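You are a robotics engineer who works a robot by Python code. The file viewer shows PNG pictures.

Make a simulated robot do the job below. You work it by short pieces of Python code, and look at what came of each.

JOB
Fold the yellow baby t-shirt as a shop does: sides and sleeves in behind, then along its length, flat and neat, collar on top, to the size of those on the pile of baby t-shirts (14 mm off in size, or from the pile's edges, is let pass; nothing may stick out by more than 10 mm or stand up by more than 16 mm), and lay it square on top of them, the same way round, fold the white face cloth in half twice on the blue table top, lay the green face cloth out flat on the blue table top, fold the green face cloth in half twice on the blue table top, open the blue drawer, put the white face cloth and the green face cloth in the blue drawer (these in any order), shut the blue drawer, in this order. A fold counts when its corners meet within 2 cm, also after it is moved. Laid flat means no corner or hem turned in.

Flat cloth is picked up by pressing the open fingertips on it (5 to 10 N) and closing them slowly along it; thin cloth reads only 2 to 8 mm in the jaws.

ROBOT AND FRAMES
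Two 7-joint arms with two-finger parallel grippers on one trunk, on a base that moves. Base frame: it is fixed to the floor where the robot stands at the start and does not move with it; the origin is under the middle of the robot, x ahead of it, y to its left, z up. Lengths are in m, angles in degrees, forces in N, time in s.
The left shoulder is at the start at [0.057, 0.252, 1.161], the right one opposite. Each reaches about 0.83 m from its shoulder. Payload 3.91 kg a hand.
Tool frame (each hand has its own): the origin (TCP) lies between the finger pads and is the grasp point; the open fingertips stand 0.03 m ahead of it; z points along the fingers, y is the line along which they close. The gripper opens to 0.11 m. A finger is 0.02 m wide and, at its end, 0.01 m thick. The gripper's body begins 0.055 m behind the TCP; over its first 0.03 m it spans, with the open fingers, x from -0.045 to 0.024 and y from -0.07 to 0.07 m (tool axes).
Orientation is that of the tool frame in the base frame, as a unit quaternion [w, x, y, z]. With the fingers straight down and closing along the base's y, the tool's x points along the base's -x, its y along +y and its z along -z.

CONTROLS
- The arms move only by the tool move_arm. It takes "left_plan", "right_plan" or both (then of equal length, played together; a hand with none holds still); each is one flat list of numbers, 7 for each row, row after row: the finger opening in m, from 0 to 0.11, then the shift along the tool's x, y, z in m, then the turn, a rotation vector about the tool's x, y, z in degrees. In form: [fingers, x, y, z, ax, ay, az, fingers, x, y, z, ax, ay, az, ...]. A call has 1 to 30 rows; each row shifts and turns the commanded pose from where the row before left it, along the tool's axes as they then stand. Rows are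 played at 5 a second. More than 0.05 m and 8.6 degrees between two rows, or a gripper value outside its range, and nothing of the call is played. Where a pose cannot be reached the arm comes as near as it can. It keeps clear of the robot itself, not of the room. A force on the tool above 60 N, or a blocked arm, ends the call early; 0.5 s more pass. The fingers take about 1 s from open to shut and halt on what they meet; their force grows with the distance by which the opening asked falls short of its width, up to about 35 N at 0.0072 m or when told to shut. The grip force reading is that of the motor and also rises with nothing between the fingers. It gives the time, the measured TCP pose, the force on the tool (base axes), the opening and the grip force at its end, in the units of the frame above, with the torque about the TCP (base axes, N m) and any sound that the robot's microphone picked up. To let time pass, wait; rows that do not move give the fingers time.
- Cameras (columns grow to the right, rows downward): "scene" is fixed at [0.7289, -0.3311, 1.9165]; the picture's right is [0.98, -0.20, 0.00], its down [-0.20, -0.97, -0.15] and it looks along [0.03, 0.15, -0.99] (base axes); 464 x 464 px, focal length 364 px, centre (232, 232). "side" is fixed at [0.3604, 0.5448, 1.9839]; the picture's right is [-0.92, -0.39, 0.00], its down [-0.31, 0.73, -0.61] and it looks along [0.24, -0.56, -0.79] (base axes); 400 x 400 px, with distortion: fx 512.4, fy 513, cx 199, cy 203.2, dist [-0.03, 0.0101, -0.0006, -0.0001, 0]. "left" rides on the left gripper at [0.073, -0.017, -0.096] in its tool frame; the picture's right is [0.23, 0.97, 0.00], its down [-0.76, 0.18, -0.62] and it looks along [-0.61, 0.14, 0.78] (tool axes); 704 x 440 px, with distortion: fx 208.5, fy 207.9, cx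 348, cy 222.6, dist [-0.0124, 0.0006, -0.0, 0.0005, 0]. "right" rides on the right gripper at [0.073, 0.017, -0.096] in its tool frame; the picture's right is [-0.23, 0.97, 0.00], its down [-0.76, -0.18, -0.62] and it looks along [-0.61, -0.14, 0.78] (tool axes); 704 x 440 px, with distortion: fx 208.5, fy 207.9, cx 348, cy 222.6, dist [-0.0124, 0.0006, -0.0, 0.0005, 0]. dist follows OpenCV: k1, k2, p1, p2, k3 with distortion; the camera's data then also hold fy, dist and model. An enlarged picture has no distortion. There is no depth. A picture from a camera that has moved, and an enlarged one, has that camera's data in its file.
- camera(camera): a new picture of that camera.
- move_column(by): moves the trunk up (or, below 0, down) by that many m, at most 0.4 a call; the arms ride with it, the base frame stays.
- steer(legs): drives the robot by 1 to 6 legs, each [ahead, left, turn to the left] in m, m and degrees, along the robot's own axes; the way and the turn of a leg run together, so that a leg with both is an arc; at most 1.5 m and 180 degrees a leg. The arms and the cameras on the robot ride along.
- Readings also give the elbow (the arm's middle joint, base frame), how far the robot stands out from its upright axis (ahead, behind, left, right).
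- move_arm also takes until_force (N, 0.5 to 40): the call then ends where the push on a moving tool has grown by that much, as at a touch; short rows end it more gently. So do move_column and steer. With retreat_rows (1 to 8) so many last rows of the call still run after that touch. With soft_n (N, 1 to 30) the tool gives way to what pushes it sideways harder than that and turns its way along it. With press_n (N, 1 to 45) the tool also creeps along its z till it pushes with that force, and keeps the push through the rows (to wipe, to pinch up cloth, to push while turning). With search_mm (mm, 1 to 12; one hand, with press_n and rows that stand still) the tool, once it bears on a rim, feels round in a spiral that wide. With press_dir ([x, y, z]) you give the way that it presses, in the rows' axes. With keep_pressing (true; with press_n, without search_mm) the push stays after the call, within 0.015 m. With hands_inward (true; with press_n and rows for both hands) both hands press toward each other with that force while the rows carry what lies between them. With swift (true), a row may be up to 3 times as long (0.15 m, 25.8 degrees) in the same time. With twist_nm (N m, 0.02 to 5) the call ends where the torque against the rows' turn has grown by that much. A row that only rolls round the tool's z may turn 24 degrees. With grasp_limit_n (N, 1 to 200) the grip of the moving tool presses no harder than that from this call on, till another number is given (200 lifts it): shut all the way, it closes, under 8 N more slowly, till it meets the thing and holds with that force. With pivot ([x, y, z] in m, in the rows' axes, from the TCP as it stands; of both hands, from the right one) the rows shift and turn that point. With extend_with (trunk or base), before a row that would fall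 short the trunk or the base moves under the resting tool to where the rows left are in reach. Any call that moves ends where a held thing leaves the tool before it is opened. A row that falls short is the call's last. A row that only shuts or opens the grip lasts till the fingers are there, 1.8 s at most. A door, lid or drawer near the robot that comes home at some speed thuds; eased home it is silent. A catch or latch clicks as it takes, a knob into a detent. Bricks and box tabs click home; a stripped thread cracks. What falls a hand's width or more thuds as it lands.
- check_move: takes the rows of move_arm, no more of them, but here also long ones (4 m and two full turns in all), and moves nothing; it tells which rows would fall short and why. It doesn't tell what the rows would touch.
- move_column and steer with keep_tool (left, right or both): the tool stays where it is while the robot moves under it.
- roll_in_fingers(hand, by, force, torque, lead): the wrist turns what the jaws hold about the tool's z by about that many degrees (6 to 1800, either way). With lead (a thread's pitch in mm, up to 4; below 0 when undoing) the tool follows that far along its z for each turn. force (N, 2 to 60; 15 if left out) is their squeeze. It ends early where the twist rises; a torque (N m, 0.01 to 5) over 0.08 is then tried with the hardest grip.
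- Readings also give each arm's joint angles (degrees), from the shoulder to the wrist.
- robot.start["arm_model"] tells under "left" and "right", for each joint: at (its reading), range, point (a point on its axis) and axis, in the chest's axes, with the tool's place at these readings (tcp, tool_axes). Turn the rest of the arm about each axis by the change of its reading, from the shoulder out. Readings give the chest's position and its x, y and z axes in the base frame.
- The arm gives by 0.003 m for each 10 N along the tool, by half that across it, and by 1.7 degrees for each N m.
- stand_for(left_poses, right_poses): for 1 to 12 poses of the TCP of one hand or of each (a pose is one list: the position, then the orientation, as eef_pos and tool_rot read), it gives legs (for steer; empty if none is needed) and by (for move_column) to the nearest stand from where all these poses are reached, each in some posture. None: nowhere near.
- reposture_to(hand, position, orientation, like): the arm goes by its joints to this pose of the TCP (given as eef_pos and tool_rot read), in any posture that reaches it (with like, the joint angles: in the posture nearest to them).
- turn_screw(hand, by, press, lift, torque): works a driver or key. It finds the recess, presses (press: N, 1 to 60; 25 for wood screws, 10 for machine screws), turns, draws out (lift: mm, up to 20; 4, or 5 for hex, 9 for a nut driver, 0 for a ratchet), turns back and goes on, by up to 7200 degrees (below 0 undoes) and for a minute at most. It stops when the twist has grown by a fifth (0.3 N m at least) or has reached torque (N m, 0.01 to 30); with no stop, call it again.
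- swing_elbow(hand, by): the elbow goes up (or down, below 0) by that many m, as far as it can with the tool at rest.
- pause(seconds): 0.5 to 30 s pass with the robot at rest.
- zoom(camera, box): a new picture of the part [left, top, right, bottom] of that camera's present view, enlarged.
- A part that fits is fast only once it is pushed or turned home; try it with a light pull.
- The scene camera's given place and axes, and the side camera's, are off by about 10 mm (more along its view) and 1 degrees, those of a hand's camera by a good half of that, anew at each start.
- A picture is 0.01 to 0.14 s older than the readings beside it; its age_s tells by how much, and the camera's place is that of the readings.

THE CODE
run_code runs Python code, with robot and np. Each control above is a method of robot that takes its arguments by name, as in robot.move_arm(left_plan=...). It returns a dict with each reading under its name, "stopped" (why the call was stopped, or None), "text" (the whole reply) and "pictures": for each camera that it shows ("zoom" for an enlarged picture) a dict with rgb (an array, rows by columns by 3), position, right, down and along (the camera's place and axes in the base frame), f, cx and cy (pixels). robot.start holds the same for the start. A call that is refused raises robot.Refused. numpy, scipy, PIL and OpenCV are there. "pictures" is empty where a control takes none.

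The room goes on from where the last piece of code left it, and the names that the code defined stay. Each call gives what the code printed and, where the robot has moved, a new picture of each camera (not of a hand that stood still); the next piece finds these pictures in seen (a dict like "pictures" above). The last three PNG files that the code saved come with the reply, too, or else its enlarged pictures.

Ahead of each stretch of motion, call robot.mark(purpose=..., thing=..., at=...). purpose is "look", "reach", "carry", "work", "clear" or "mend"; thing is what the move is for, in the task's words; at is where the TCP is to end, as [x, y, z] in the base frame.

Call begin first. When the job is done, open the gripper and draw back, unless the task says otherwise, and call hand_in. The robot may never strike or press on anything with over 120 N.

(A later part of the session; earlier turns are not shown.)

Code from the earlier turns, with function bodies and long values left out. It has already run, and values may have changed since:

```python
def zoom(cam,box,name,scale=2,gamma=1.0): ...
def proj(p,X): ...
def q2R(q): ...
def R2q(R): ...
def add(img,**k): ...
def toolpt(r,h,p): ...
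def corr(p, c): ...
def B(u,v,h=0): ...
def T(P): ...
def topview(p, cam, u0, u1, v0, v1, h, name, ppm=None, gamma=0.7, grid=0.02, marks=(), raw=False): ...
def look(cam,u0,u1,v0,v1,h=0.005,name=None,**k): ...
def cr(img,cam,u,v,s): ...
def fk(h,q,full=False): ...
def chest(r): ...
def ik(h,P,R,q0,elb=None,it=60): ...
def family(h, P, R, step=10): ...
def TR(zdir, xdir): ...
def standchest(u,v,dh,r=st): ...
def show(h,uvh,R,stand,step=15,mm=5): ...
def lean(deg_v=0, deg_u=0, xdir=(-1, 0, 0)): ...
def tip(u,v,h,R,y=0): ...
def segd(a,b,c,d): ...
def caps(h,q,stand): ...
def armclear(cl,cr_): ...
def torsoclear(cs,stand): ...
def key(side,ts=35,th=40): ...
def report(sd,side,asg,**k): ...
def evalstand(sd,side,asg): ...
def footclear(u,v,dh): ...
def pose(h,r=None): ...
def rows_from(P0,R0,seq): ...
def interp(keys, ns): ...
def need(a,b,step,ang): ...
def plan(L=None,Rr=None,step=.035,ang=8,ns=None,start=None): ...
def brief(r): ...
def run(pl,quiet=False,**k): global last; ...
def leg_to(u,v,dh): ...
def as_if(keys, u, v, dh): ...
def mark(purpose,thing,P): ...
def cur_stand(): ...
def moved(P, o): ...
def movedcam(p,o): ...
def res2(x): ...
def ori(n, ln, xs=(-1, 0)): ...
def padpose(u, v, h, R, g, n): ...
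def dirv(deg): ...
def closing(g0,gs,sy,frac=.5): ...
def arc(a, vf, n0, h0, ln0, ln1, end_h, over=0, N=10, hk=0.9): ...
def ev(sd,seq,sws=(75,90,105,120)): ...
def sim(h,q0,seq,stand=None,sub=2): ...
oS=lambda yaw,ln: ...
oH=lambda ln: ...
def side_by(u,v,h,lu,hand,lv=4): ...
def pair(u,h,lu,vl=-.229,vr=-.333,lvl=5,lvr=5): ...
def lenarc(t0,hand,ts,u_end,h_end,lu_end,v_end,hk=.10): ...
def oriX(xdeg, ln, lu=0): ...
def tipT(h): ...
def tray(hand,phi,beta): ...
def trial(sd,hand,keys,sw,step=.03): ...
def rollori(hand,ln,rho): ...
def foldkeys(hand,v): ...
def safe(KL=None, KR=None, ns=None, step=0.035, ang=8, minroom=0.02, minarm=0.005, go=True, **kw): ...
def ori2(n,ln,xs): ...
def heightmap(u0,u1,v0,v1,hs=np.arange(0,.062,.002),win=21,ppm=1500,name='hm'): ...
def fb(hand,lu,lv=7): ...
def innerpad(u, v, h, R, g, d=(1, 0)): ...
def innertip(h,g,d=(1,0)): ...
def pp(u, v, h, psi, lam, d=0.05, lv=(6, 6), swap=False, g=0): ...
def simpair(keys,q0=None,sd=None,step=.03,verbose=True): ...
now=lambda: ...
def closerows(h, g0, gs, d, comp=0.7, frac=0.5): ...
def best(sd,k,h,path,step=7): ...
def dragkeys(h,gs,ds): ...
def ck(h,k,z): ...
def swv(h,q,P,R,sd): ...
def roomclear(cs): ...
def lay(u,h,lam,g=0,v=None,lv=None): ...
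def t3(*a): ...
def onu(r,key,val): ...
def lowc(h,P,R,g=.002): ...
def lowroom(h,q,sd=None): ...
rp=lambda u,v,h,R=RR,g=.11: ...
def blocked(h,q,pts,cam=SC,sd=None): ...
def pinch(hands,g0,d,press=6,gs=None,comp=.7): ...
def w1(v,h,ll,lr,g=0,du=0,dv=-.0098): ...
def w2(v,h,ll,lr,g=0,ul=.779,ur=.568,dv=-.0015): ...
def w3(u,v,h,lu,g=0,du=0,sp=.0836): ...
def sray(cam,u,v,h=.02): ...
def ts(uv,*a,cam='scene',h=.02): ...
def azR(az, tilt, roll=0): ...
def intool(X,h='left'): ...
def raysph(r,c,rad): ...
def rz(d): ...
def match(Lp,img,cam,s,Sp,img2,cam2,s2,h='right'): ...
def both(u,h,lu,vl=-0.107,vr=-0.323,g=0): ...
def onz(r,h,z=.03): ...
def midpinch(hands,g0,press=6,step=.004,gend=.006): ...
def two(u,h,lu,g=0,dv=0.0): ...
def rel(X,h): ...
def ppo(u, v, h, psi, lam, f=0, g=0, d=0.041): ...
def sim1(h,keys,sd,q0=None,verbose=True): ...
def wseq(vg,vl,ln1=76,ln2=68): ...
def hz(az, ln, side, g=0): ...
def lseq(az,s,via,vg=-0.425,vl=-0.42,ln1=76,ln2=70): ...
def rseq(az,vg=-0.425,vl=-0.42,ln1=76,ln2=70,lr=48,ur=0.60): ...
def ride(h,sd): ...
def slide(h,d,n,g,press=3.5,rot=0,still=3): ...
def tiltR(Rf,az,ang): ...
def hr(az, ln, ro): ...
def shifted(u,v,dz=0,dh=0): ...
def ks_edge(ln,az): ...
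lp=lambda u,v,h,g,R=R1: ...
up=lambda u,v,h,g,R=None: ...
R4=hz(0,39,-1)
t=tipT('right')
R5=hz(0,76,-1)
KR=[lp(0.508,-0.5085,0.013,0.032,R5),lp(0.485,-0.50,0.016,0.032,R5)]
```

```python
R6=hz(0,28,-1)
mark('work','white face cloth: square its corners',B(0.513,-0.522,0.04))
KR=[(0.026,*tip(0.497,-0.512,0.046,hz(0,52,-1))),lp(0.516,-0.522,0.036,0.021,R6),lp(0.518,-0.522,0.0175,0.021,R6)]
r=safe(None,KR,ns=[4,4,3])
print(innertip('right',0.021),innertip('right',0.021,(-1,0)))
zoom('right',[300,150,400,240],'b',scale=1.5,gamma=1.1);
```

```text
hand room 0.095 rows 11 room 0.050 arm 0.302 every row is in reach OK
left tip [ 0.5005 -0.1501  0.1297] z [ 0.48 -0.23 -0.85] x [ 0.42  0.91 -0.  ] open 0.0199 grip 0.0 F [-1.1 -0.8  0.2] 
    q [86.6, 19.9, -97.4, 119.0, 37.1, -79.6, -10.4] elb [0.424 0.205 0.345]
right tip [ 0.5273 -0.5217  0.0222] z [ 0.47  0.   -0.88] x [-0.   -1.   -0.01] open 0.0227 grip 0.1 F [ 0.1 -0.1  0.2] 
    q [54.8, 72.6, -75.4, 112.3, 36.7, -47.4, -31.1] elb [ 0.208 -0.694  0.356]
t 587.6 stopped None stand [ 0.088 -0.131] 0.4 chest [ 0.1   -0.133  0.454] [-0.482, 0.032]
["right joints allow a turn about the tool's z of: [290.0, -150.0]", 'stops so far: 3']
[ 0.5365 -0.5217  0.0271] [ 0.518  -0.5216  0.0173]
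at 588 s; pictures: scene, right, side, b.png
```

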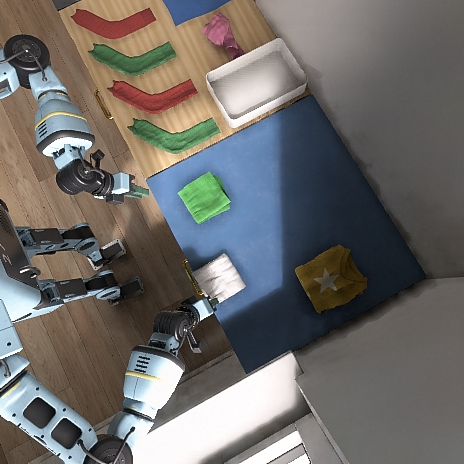

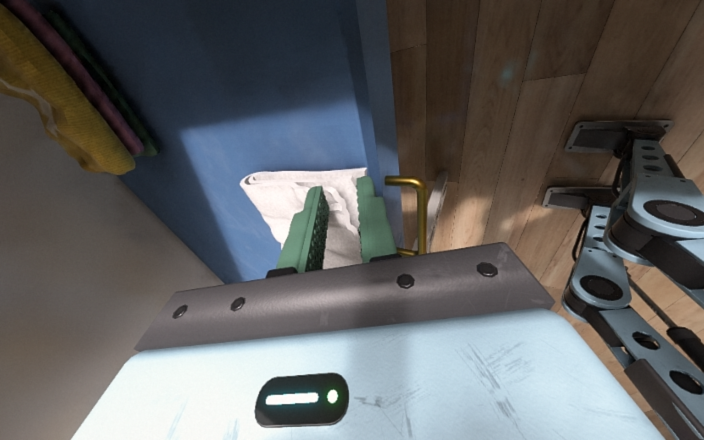

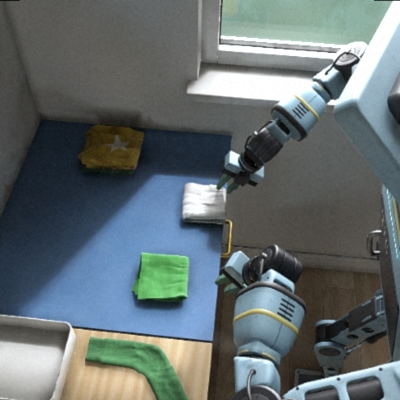

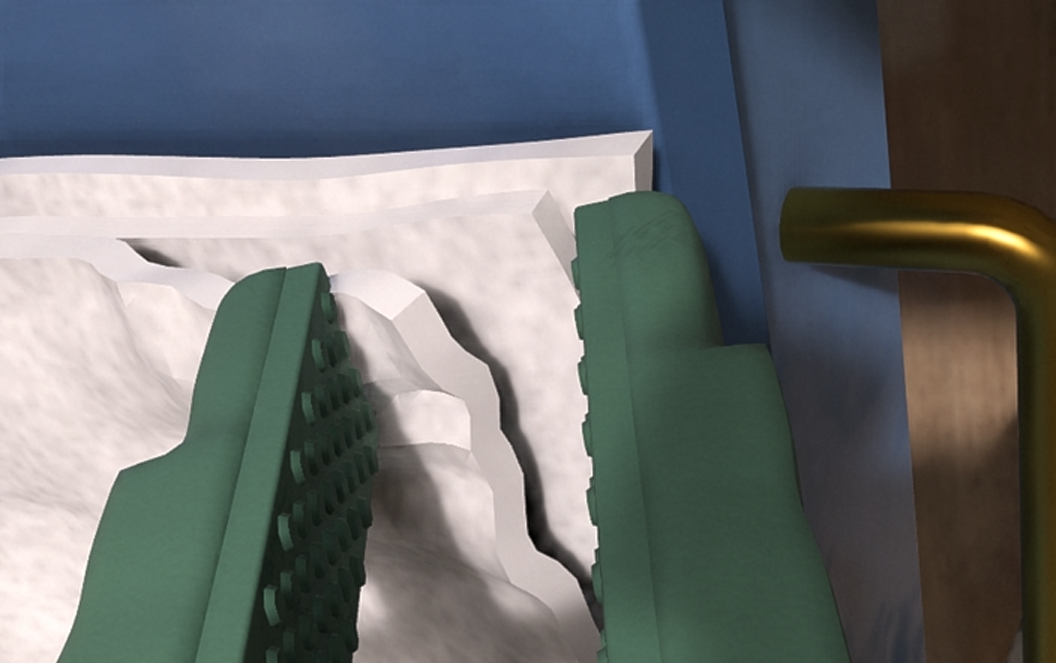

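```python
R6=hz(3,28,-1)
r=safe(None,[lp(0.5173,-0.5225,0.0075,0.0227,R6)],ns=[8],until_force=1.0)
print(innertip('right',0.0227),innertip('right',0.0227,(-1,0)))
zoom('right',[300,150,400,240],'b',scale=1.5,gamma=1.1);
```

```text
hand room 0.087 rows 8 room 0.081 arm 0.304 every row is in reach OK
left tip [ 0.5004 -0.15    0.1298] z [ 0.48 -0.23 -0.85] x [ 0.42  0.91 -0.  ] open 0.0199 grip 0.0 F [-1.2 -0.3  0.1] 
    q [86.7, 19.9, -97.3, 119.1, 37.2, -79.7, -10.4] elb [0.424 0.205 0.344]
right tip [ 0.5278 -0.5221  0.0138] z [ 0.48  0.03 -0.88] x [ 0.05 -1.   -0.  ] open 0.0216 grip 0.1 F [0.  0.  0.8] 
    q [57.2, 72.7, -79.2, 110.9, 36.5, -44.0, -33.5] elb [ 0.211 -0.693  0.358]
t 589.6 stopped None stand [ 0.088 -0.131] 0.4 chest [ 0.1   -0.133  0.453] [-0.482, 0.032]
["right joints allow a turn about the tool's z of: [300.0, -150.0]", 'stops so far: 3']
[ 0.5377 -0.5215  0.0192] [ 0.5178 -0.5226  0.0084]
at 590 s; pictures: scene, right, side, b.png
```

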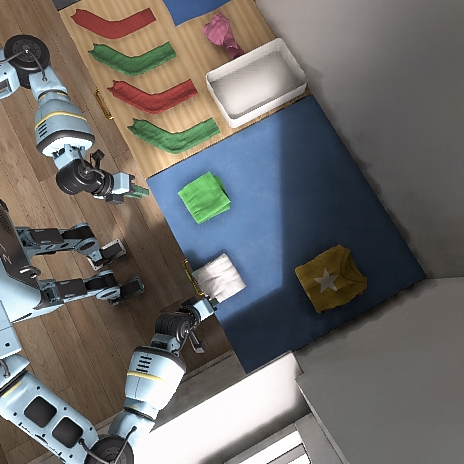

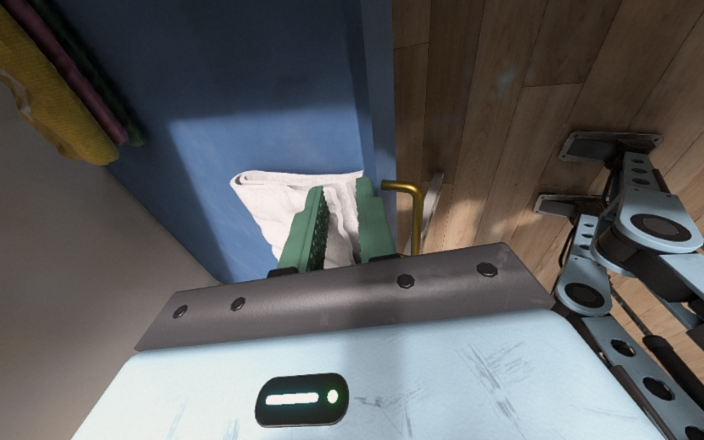

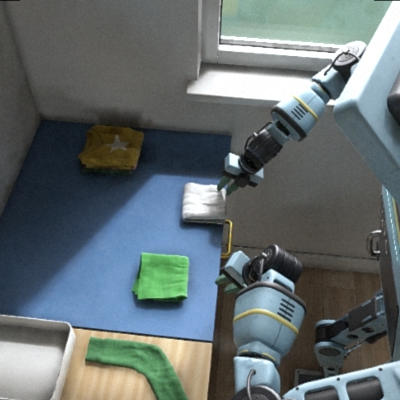

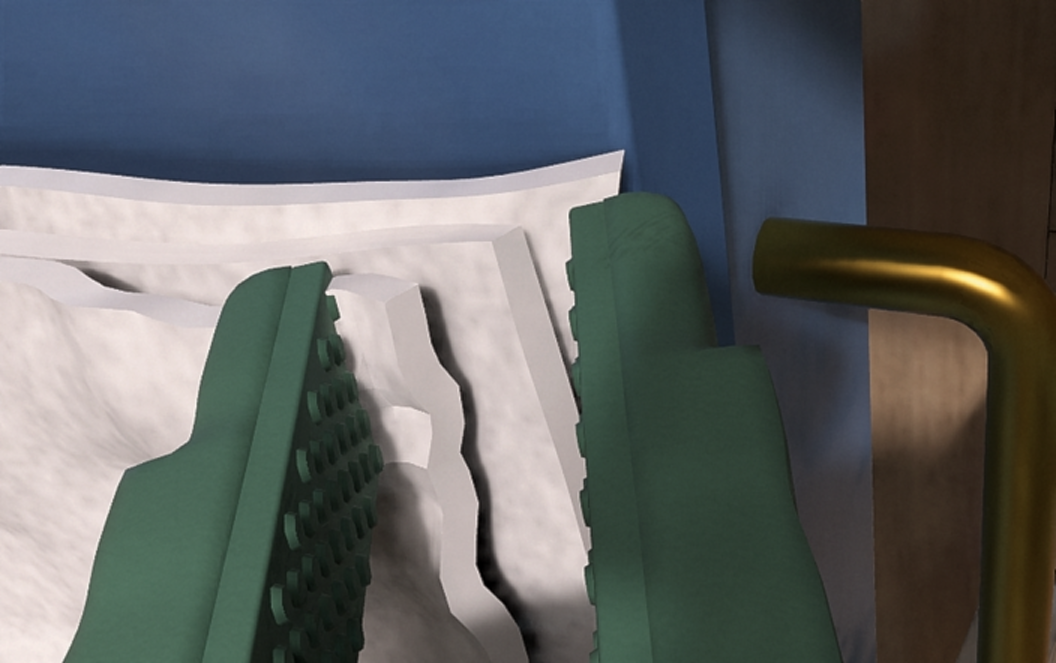

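```python
KR=[up(0.537,-0.5215,0.0188,0.016,R6),up(0.5365,-0.5215,0.019,0.010,R6),(0,*up(0.536,-0.5215,0.0195,0.005,R6)[1:])]
r=safe(None,KR,ns=[3,3,3])
zoom('right',[300,150,400,240],'b',scale=1.5,gamma=1.1);
```

```text
hand room 0.087 rows 9 room 0.083 arm 0.307 every row is in reach OK
left tip [ 0.5004 -0.15    0.1298] z [ 0.48 -0.23 -0.85] x [ 0.42  0.91 -0.  ] open 0.0199 grip 0.1 F [-1.2 -0.7  0.1] 
    q [86.7, 19.9, -97.3, 119.1, 37.2, -79.7, -10.4] elb [0.424 0.205 0.344]
right tip [ 0.5337 -0.5221  0.0187] z [ 0.46  0.02 -0.89] x [ 0.05 -1.    0.  ] open 0.0042 grip 23.3 F [-0.5  0.   0.7] 
    q [58.4, 72.2, -78.9, 110.4, 39.0, -45.3, -35.5] elb [ 0.215 -0.693  0.358]
t 592.4 stopped None stand [ 0.088 -0.131] 0.4 chest [ 0.1   -0.133  0.453] [-0.482, 0.032]
["right joints allow a turn about the tool's z of: [300.0, -170.0]", 'stops so far: 3']
at 592 s; pictures: scene, right, side, b.png
```

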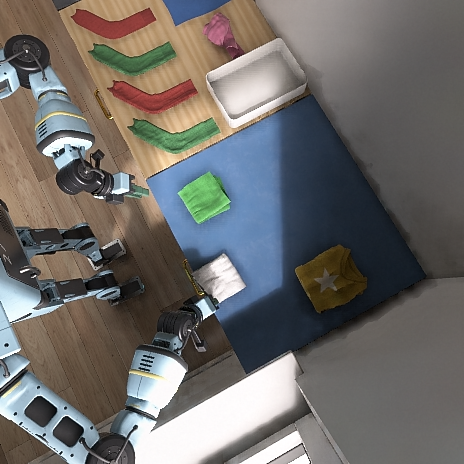

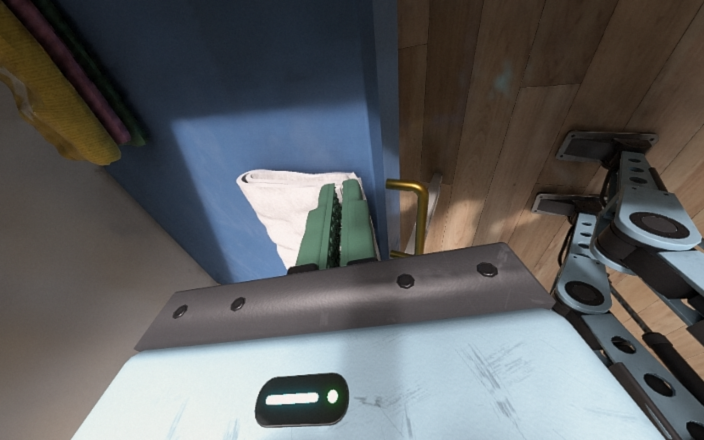

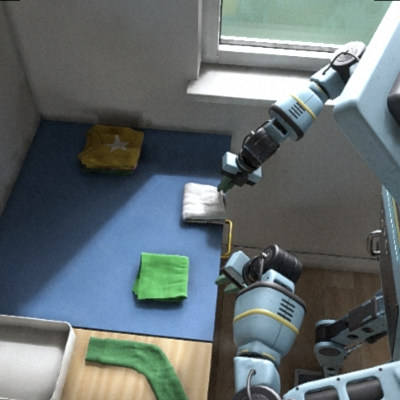

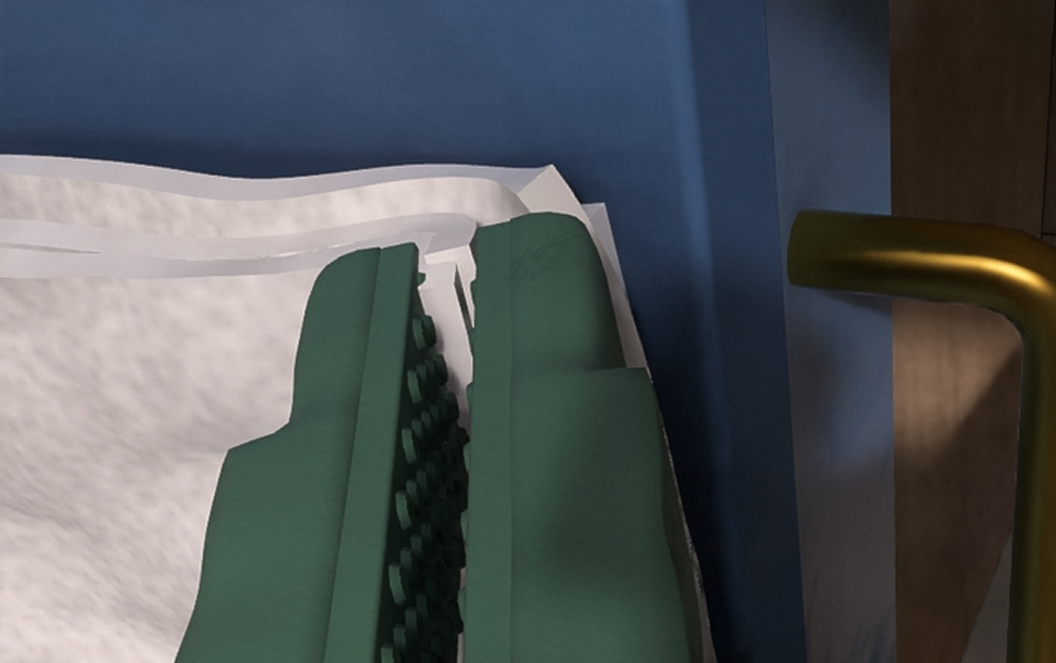

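```python
KR=[(0,*tip(0.533,-0.522,0.032,hz(2,40,-1))),(0,*tip(0.526,-0.523,0.036,hz(0,64,-1)))]
r=safe(None,KR,ns=[3,4])
zoom('right',[290,120,410,240],'b',scale=1.5,gamma=1.1);
look('scene',0.49,0.67,-0.55,-0.37,h=0.012,name='c');
zoom('side',[175,165,255,245],'a',scale=2,gamma=1.1);
```

```text
hand room 0.089 rows 7 room 0.053 arm 0.307 every row is in reach OK
left tip [ 0.5003 -0.15    0.1299] z [ 0.48 -0.23 -0.85] x [ 0.42  0.91 -0.  ] open 0.0199 grip 0.1 F [-1.2 -0.7  0.3] 
    q [86.7, 19.9, -97.3, 119.1, 37.2, -79.7, -10.4] elb [0.424 0.205 0.344]
right tip [ 0.526  -0.5231  0.0351] z [ 0.9  -0.01 -0.44] x [-0.01 -1.    0.  ] open 0.0042 grip 23.3 F [ 0.4 -0.1 -0.2] 
    q [29.1, 72.4, -67.8, 113.2, -42.0, -45.2, 25.3] elb [ 0.164 -0.693  0.328]
t 594.2 stopped None stand [ 0.088 -0.131] 0.4 chest [ 0.1   -0.133  0.453] [-0.482, 0.032]
["right joints allow a turn about the tool's z of: [300.0, -210.0]", 'stops so far: 3']
at 594 s; pictures: scene, right, side, b.png, c.png, a.png
```

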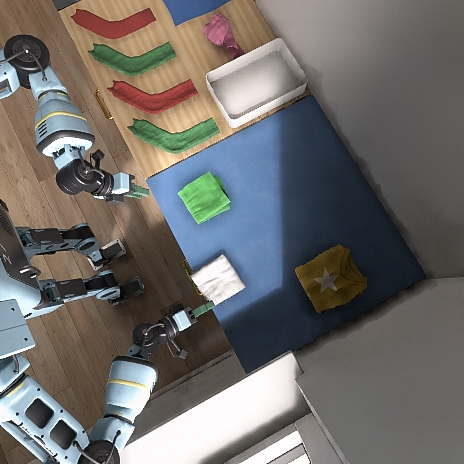

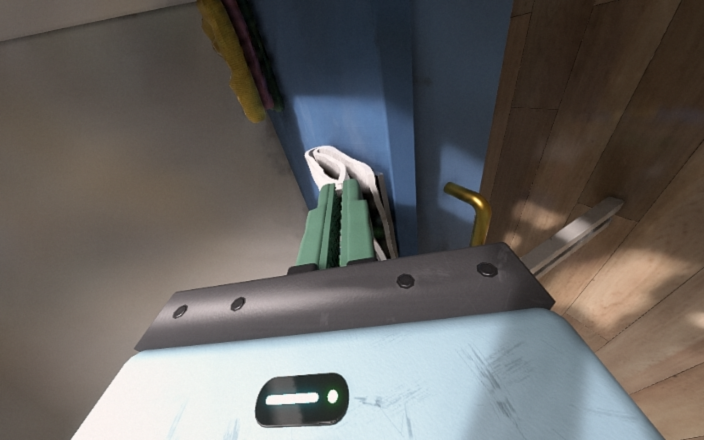

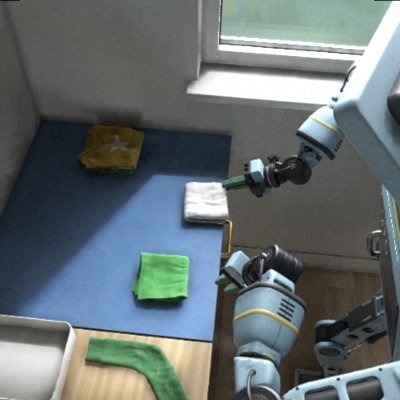

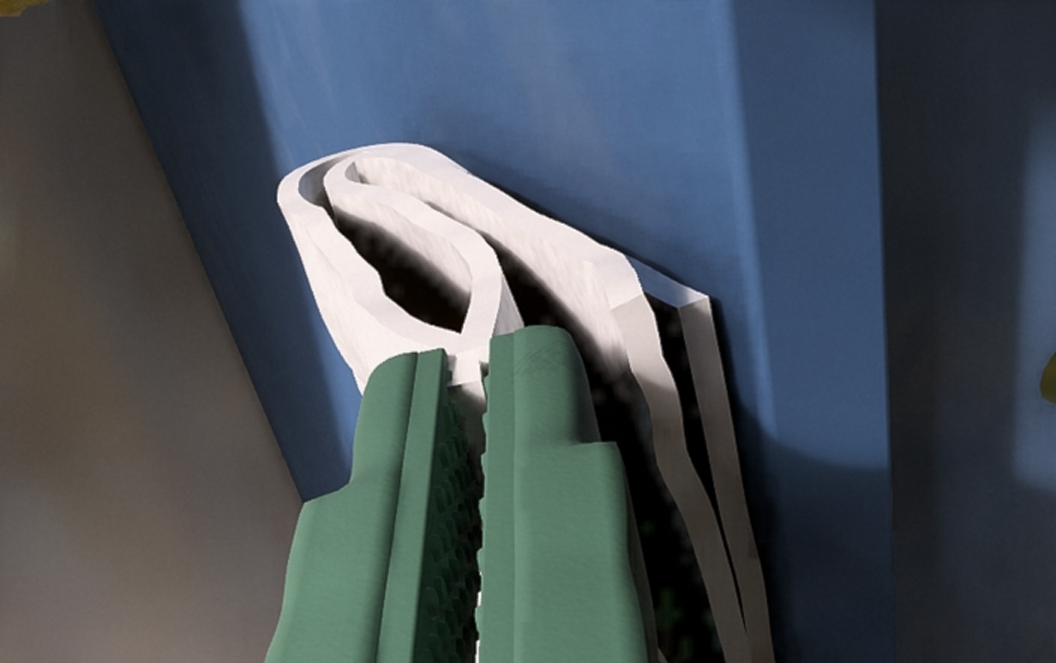

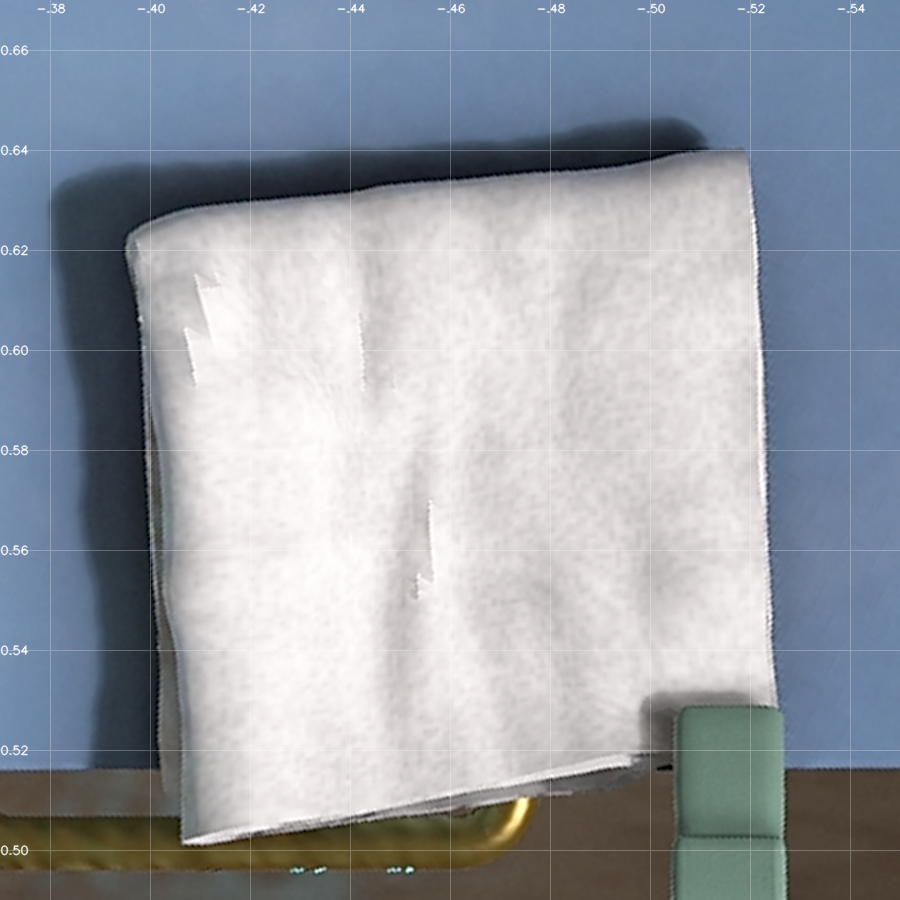

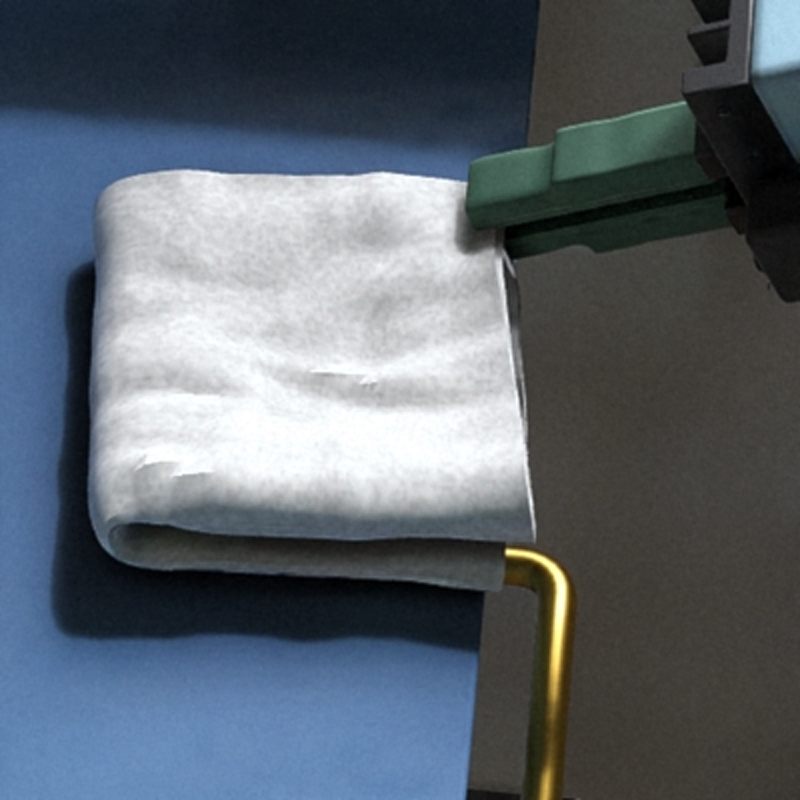

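```python
for h in (0.001,0.002,0.004): print('A',onu(cr('b','right',695,300,1.5),'h',h))
for h in (0.009,0.012,0.015,0.018): print('B',onu(cr('b','right',627,301,1.5),'h',h))
print('table edge',onu(cr('b','right',757,300,1.5),'u',0.516))
for v in (-0.528,-0.53): print('CD',onu(cr('b','right',465,384,1.5),'v',v))
zoom('right',[335,150,400,200],'a',scale=1.5,gamma=0.9);
```

```text
A [ 0.532  -0.5223  0.001 ]
A [ 0.5302 -0.5233  0.002 ]
A [ 0.5267 -0.5252  0.004 ]
B [ 0.5366 -0.524   0.009 ]
B [ 0.5305 -0.5271  0.012 ]
B [ 0.5244 -0.5303  0.015 ]
B [ 0.5184 -0.5334  0.018 ]
table edge [ 0.516  -0.5276  0.0015]
CD [ 0.5258 -0.528   0.0382]
CD [ 0.5221 -0.53    0.0393]
at 594 s; pictures: a.png
```

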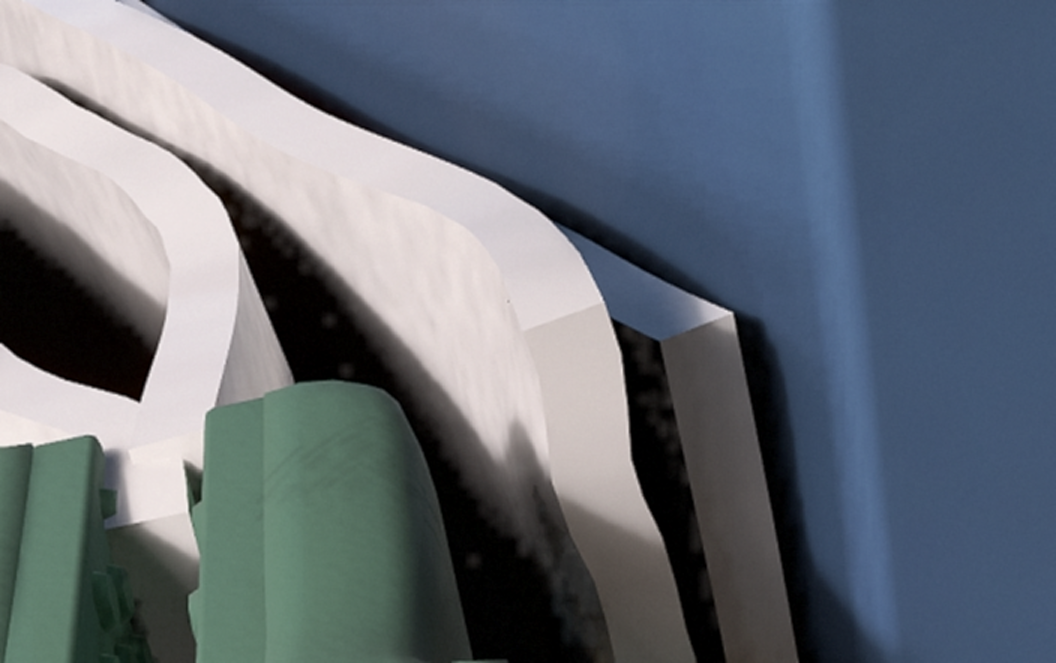

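```python
R7=hz(0,66,-1)
KR=[(0,*tip(0.5265,-0.522,0.031,R7)),lp(0.5255,-0.522,0.029,0.024,R7)]
r=safe(None,KR,ns=[2,3])
mark('clear','white face cloth',B(0.46,-0.5,0.05))
KR=[lp(0.508,-0.52,0.028,0.028,R7),lp(0.484,-0.505,0.03,0.03,R7)]
r=safe(None,KR,ns=[2,3])
zoom('side',[175,165,255,245],'a',scale=2,gamma=1.1);
zoom('right',[280,100,420,240],'b',scale=1.5,gamma=1.2);
look('scene',0.49,0.67,-0.55,-0.37,h=0.012,name='c');
```

```text
hand room 0.085 rows 5 room 0.047 arm 0.307 every row is in reach OK
left tip [ 0.5004 -0.15    0.1298] z [ 0.48 -0.23 -0.85] x [ 0.42  0.91 -0.  ] open 0.0199 grip 0.1 F [-0.9 -0.5  0.2] 
    q [86.7, 19.9, -97.3, 119.1, 37.2, -79.7, -10.4] elb [0.424 0.205 0.344]
right tip [ 0.5303 -0.5215  0.0399] z [ 0.91  0.01 -0.41] x [ 0.   -1.   -0.01] open 0.0235 grip 0.0 F [ 0.   0.1 -0.1] 
    q [28.6, 72.1, -67.1, 112.6, -45.3, -44.8, 27.9] elb [ 0.163 -0.693  0.326]
t 595.7 stopped None stand [ 0.088 -0.131] 0.4 chest [ 0.1   -0.133  0.453] [-0.482, 0.032]
["right joints allow a turn about the tool's z of: [300.0, -210.0]", 'stops so far: 3']
hand room 0.093 rows 5 room 0.051 arm 0.307 every row is in reach OK
left tip [ 0.5005 -0.1501  0.1297] z [ 0.48 -0.23 -0.85] x [ 0.42  0.91 -0.  ] open 0.0199 grip 0.1 F [-0.9 -0.5  0.3] 
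    q [86.7, 19.9, -97.3, 119.1, 37.2, -79.7, -10.4] elb [0.424 0.205 0.344]
right tip [ 0.4894 -0.5052  0.0443] z [ 0.91  0.01 -0.41] x [ 0.01 -1.    0.  ] open 0.0305 grip 0.0 F [ 0.4 -0.1  0. ] 
    q [24.1, 74.2, -68.4, 119.2, -47.9, -51.2, 27.4] elb [ 0.151 -0.697  0.334]
t 597.2 stopped None stand [ 0.088 -0.131] 0.4 chest [ 0.1   -0.133  0.453] [-0.482, 0.032]
["right joints allow a turn about the tool's z of: [300.0, -200.0]", 'stops so far: 3']
at 597 s; pictures: scene, right, side, a.png, b.png, c.png
```

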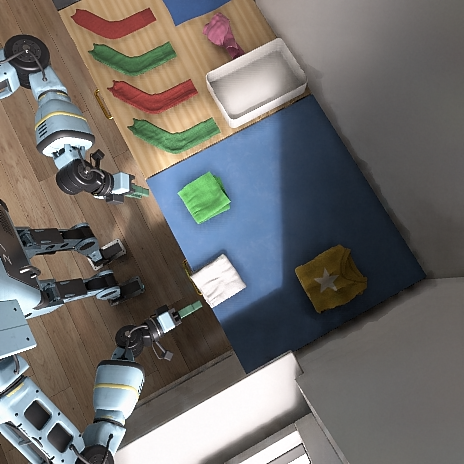

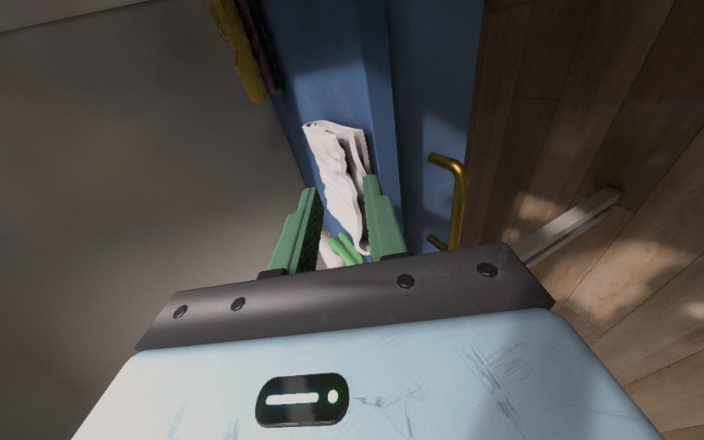

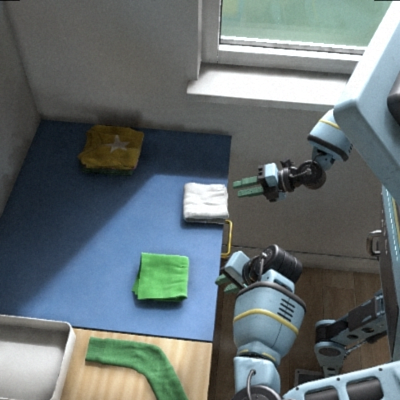

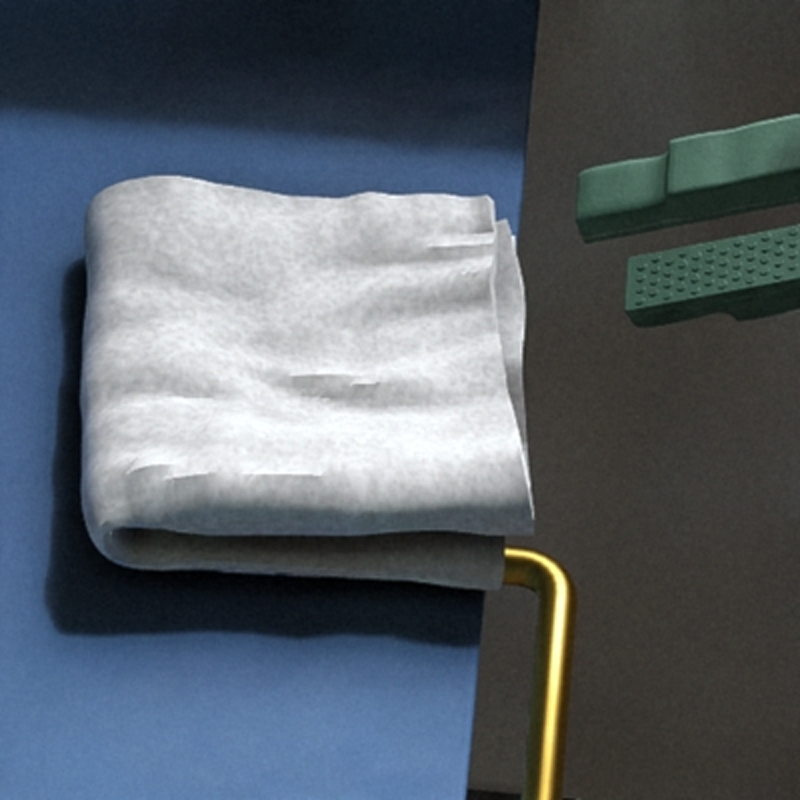

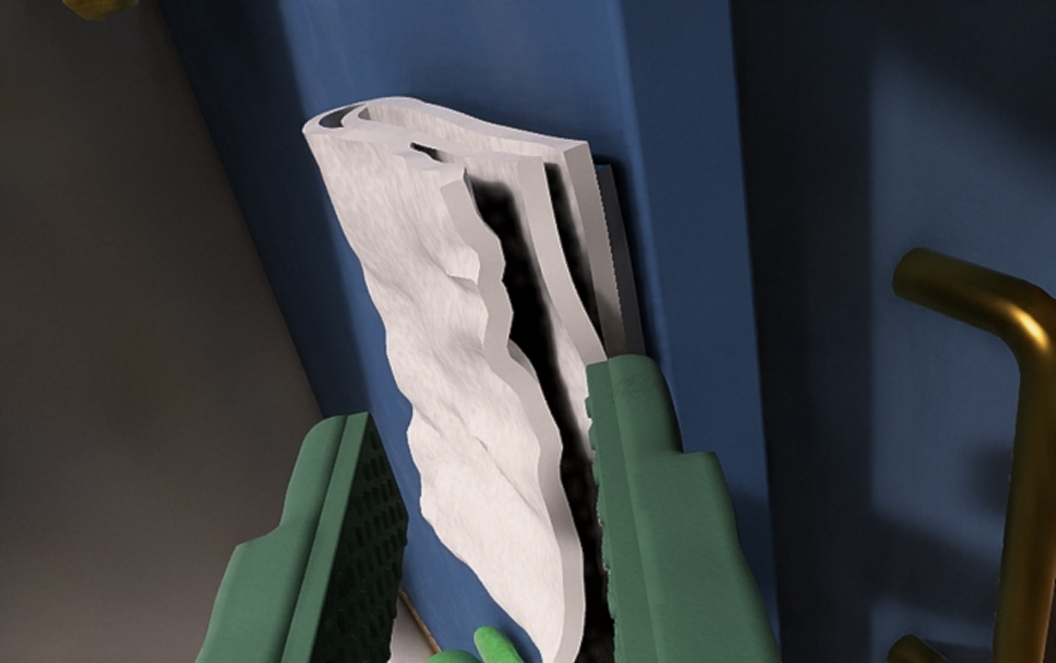

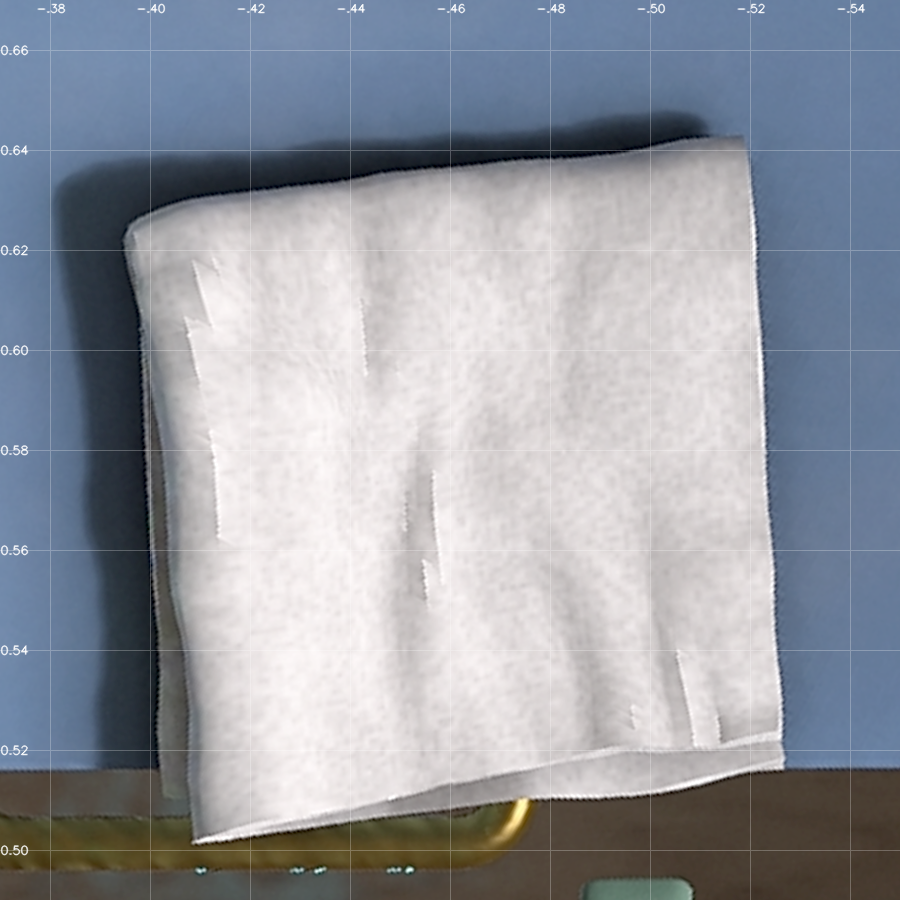

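```python
look('scene',0.56,0.78,-0.31,-0.09,h=0.02,name='a');
zoom('side',[120,240,200,315],'b',scale=2,gamma=0.9);
zoom('left',[340,50,470,200],'c',scale=1.5,gamma=1.1);
```

```text
at 597 s; pictures: a.png, b.png, c.png
```

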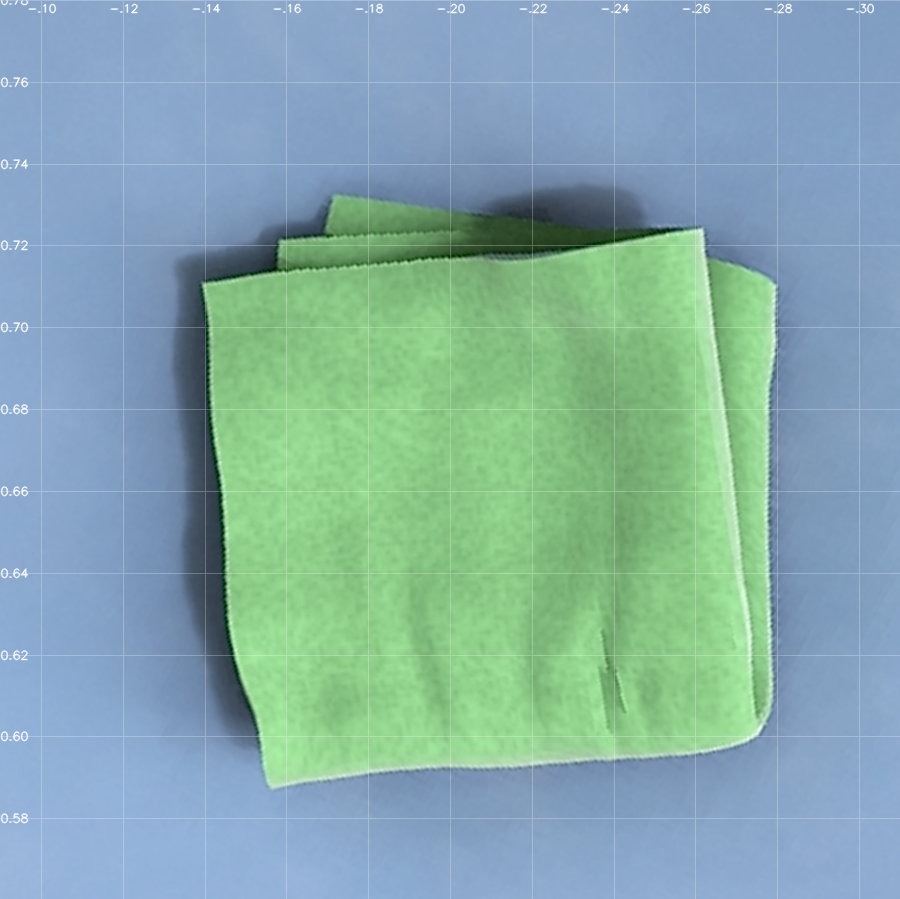

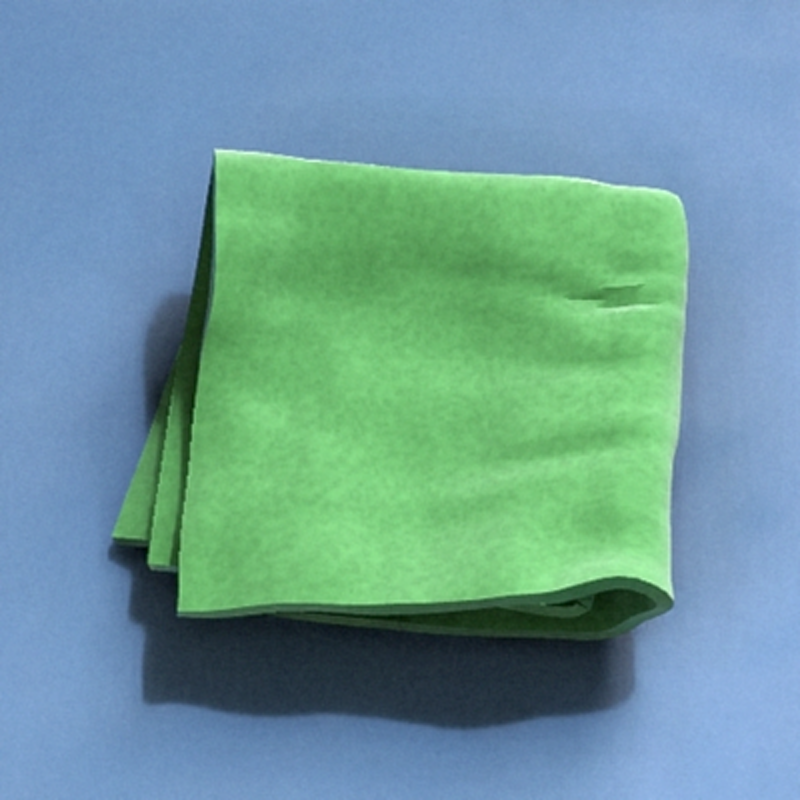

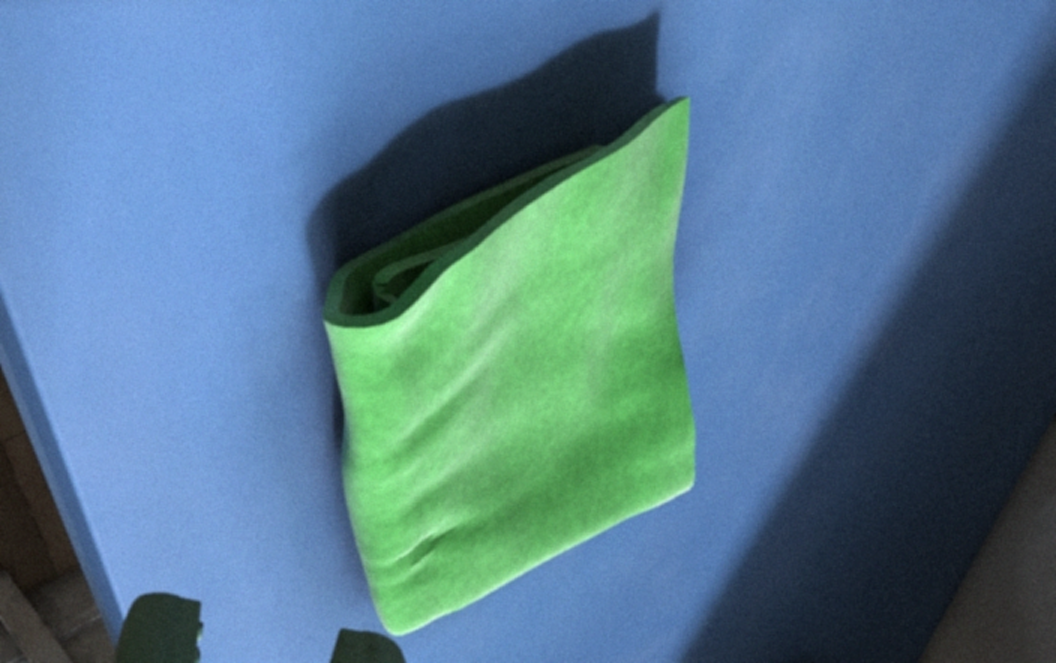

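```python
def lat(ln,cam):  # fingers lean: body toward +v by ln ; camera toward +u (1) or -u (-1)
    return TR(np.array([0,-np.sin(np.radians(ln)),-np.cos(np.radians(ln))]),(cam,0,0))
def seq(mode):
    S=[]
    RD=hz(-90,50,1)
    rr=(0.04,*tip(0.52,-0.42,0.14,hz(15,40,-1)))
    S.append([(0.03,*tip(0.697,-0.12,0.05,RD)),rr])
    S.append([(0.0,*tip(0.697,-0.159,0.031,RD)),rr])
    S.append([(0.0,*tip(0.66,-0.15,0.2,hz(-45,35,1))),rr])
    S.append([(0.0,*tip(0.64,-0.15,0.32,hz(0,25,1))),rr])
    RA=TR(np.array([0.2,0.8,-0.55]),(0,-0.55,-0.8))
    S.append([S[-1][0],(0.0,*tip(0.64,-0.2,0.10,RA))])
    S.append(both(0.72,0.27,-20,-0.115,-0.33))
    S.append(both(0.79,0.24,-20,-0.115,-0.33))
    S.append(both(0.70,0.08,-35,-0.115,-0.33))
    S.append(both(0.545,0.016,-55,-0.115,-0.33))
    S.append(both(0.50,0.04,-55,-0.115,-0.33))
    uf,un=0.745,0.56
    if mode[0]=='a': f=lambda v,h,ln,g=0:[(g,*tip(uf,v,h+.004,lat(ln,1))),(g,*tip(un,v,h,lat(ln,-1)))]
    else: f=lambda v,h,ln,g=0:[(g,*tip(un,v,h+.004,lat(ln,-1))),(g,*tip(uf,v,h,lat(ln,1)))]
    a=f(-0.222,0.05,0)
    if mode[0]=='a': S.append([(0.03,*tip(0.68,-0.14,0.07,hz(-45,20,1))),(0.03,*tip(0.52,-0.30,0.07,hz(-45,10,-1)))])
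    else: S.append([(0.03,*tip(0.52,-0.14,0.07,hz(45,10,1))),(0.03,*tip(0.68,-0.30,0.07,hz(45,20,-1)))])
    S+=[a,f(-0.222,0.003,0),f(-0.222,0.13,0)]
    if mode[1]=='l': S+=[f(-0.33,0.12,10),f(-0.26,0.05,25),f(-0.20,0.018,40)]
    else: S+=[f(-0.13,0.12,-10),f(-0.20,0.05,-25),f(-0.26,0.018,-40)]
    return S
for st in [(0.17,-0.19,0)]:
  for mode in ['al','br']:
    sd=shifted(*st);print('STAND',st,mode)
    simpair([[ride('left',sd),ride('right',sd)]]+seq(mode),sd=sd)
```

```text
STAND (0.17, -0.19, 0) al
1 n 9 err 0.000 0.048 arm 0.329 room 0.032 torso 0.120 [  78   33  -91   70  128  -45 -171] [ 45  70 -66 144  16 -70 -23]
2 n 2 err 0.000 0.046 arm 0.323 room 0.052 torso 0.115 [  77   27  -92   66  127  -42 -170] [ 45  70 -66 144  16 -70 -23]
3 n 7 err 0.119 0.046 arm 0.197 room 0.052 torso 0.042 [ 148    1 -147  117  164   12 -109] [ 45  70 -66 144  16 -70 -23]
4 n 6 err 0.128 0.046 arm 0.185 room 0.052 torso 0.018 [ 167   -7 -146  111  128  -29  -15] [ 45  70 -66 144  16 -70 -23]
5 n 9 err 0.000 0.027 arm 0.156 room 0.020 torso 0.033 [ 167   -7 -146  111  128  -29  -15] [ 55  35 -63  99  80 -40 -43]
6 n 8 err 0.000 0.000 arm 0.115 room 0.055 torso 0.034 [ 149    2 -147   95  124  -38  -27] [ 95  31 -72  99  65 -95 -27]
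7 n 3 err 0.000 0.000 arm 0.115 room 0.174 torso 0.043 [ 136    1 -146   76  125  -43  -37] [ 95  25 -74  81  63 -88 -38]
8 n 7 err 0.000 0.000 arm 0.115 room 0.089 torso 0.042 [ 121    2 -147  102   47  -44   39] [ 75  35 -86 106  28 -75 -12]
9 n 6 err 0.000 0.000 arm 0.115 room 0.030 torso 0.058 [  94   -1 -147  117   14  -97   61] [  53   38 -101  122  -24  -87   11]
10 n 2 err 0.000 0.000 arm 0.115 room 0.024 torso 0.045 [  93   -2 -146  125   15 -107   63] [  51   39 -104  130  -28  -95    9]
11 n 8 err 0.194 0.000 arm 0.022 room 0.029 torso 0.018 [ 133   -9 -147   99   42    2   17] [  51   23  -63  119   36 -115   26]
12 n 7 err 0.131 0.000 arm 0.020 room 0.111 torso 0.018 [  97  -17 -135   27  -53   65   39] [  47    8  -52  100   32 -112   59]
13 n 2 err 0.010 0.000 arm 0.002 room 0.078 torso 0.007 [  91  -18 -136   23  -54   62   38] [  45    8  -54   94   30 -105   57]
14 n 5 err 1.571 0.000 arm -0.010 room 0.085 torso -0.036 [  87  -17  -42    2  -42  115 -172] [  63   12  -60  106   52 -115   73]
15 n 4 err 0.790 0.000 arm -0.013 room 0.098 torso 0.001 [  93  -23  -89   15  -89   74 -172] [  67   27  -66  112   57 -115   73]
16 n 4 err 0.787 0.000 arm 0.013 room 0.112 torso 0.006 [  83   -1  -84   43  -90   61 -172] [  71    8  -84   90   51 -115   78]
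17 n 3 err 0.886 0.000 arm 0.000 room 0.065 torso 0.018 [  69   10  -64   48  -88   59 -172] [  72  -13  -95   58   51 -115   75]
STAND (0.17, -0.19, 0) br
1 n 9 err 0.000 0.048 arm 0.329 room 0.032 torso 0.120 [  78   33  -91   70  128  -45 -171] [ 45  70 -66 144  16 -70 -23]
2 n 2 err 0.000 0.046 arm 0.323 room 0.052 torso 0.115 [  77   27  -92   66  127  -42 -170] [ 45  70 -66 144  16 -70 -23]
3 n 7 err 0.119 0.046 arm 0.197 room 0.052 torso 0.042 [ 148    1 -147  117  164   12 -109] [ 45  70 -66 144  16 -70 -23]
4 n 6 err 0.128 0.046 arm 0.185 room 0.052 torso 0.018 [ 167   -7 -146  111  128  -29  -15] [ 45  70 -66 144  16 -70 -23]
5 n 9 err 0.000 0.027 arm 0.156 room 0.020 torso 0.033 [ 167   -7 -146  111  128  -29  -15] [ 55  35 -63  99  80 -40 -43]
6 n 8 err 0.000 0.000 arm 0.115 room 0.055 torso 0.034 [ 149    2 -147   95  124  -38  -27] [ 95  31 -72  99  65 -95 -27]
7 n 3 err 0.000 0.000 arm 0.115 room 0.174 torso 0.043 [ 136    1 -146   76  125  -43  -37] [ 95  25 -74  81  63 -88 -38]
8 n 7 err 0.000 0.000 arm 0.115 room 0.089 torso 0.042 [ 121    2 -147  102   47  -44   39] [ 75  35 -86 106  28 -75 -12]
9 n 6 err 0.000 0.000 arm 0.115 room 0.030 torso 0.058 [  94   -1 -147  117   14  -97   61] [  53   38 -101  122  -24  -87   11]
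10 n 2 err 0.000 0.000 arm 0.115 room 0.024 torso 0.045 [  93   -2 -146  125   15 -107   63] [  51   39 -104  130  -28  -95    9]
11 n 8 err 0.000 0.000 arm 0.113 room 0.020 torso 0.051 [  93   17 -108  113   65  -84   57] [  92   34 -102   97   68  -54  -65]
12 n 7 err 0.000 0.000 arm 0.027 room 0.125 torso 0.055 [ 85   8 -97  92  70 -81  87] [  92   -1 -103   45   90  -72 -134]
13 n 2 err 0.000 0.000 arm 0.018 room 0.078 torso 0.043 [  81    7 -100   87   67  -77   85] [  86   -5 -104   34   90  -68 -139]
14 n 5 err 0.000 0.000 arm 0.021 room 0.091 torso 0.048 [ 92   9 -92  98  77 -88  89] [ 100    4 -101   54   93  -78 -129]
15 n 3 err 0.000 0.000 arm 0.027 room 0.193 torso 0.039 [ 94  18 -96 105  77 -93  88] [  96   -7  -97   41   95  -72 -133]
16 n 4 err 0.000 0.000 arm 0.021 room 0.114 torso 0.043 [  88   -6 -105   77   75  -99   87] [  85   11  -92   53   98  -58 -144]
17 n 3 err 0.100 0.000 arm 0.007 room 0.044 torso -0.005 [  72  -23  -99   32   53 -109   69] [  75   19  -81   50  111  -56 -168]
at 597 s; pictures: none, as the robot has not moved
```

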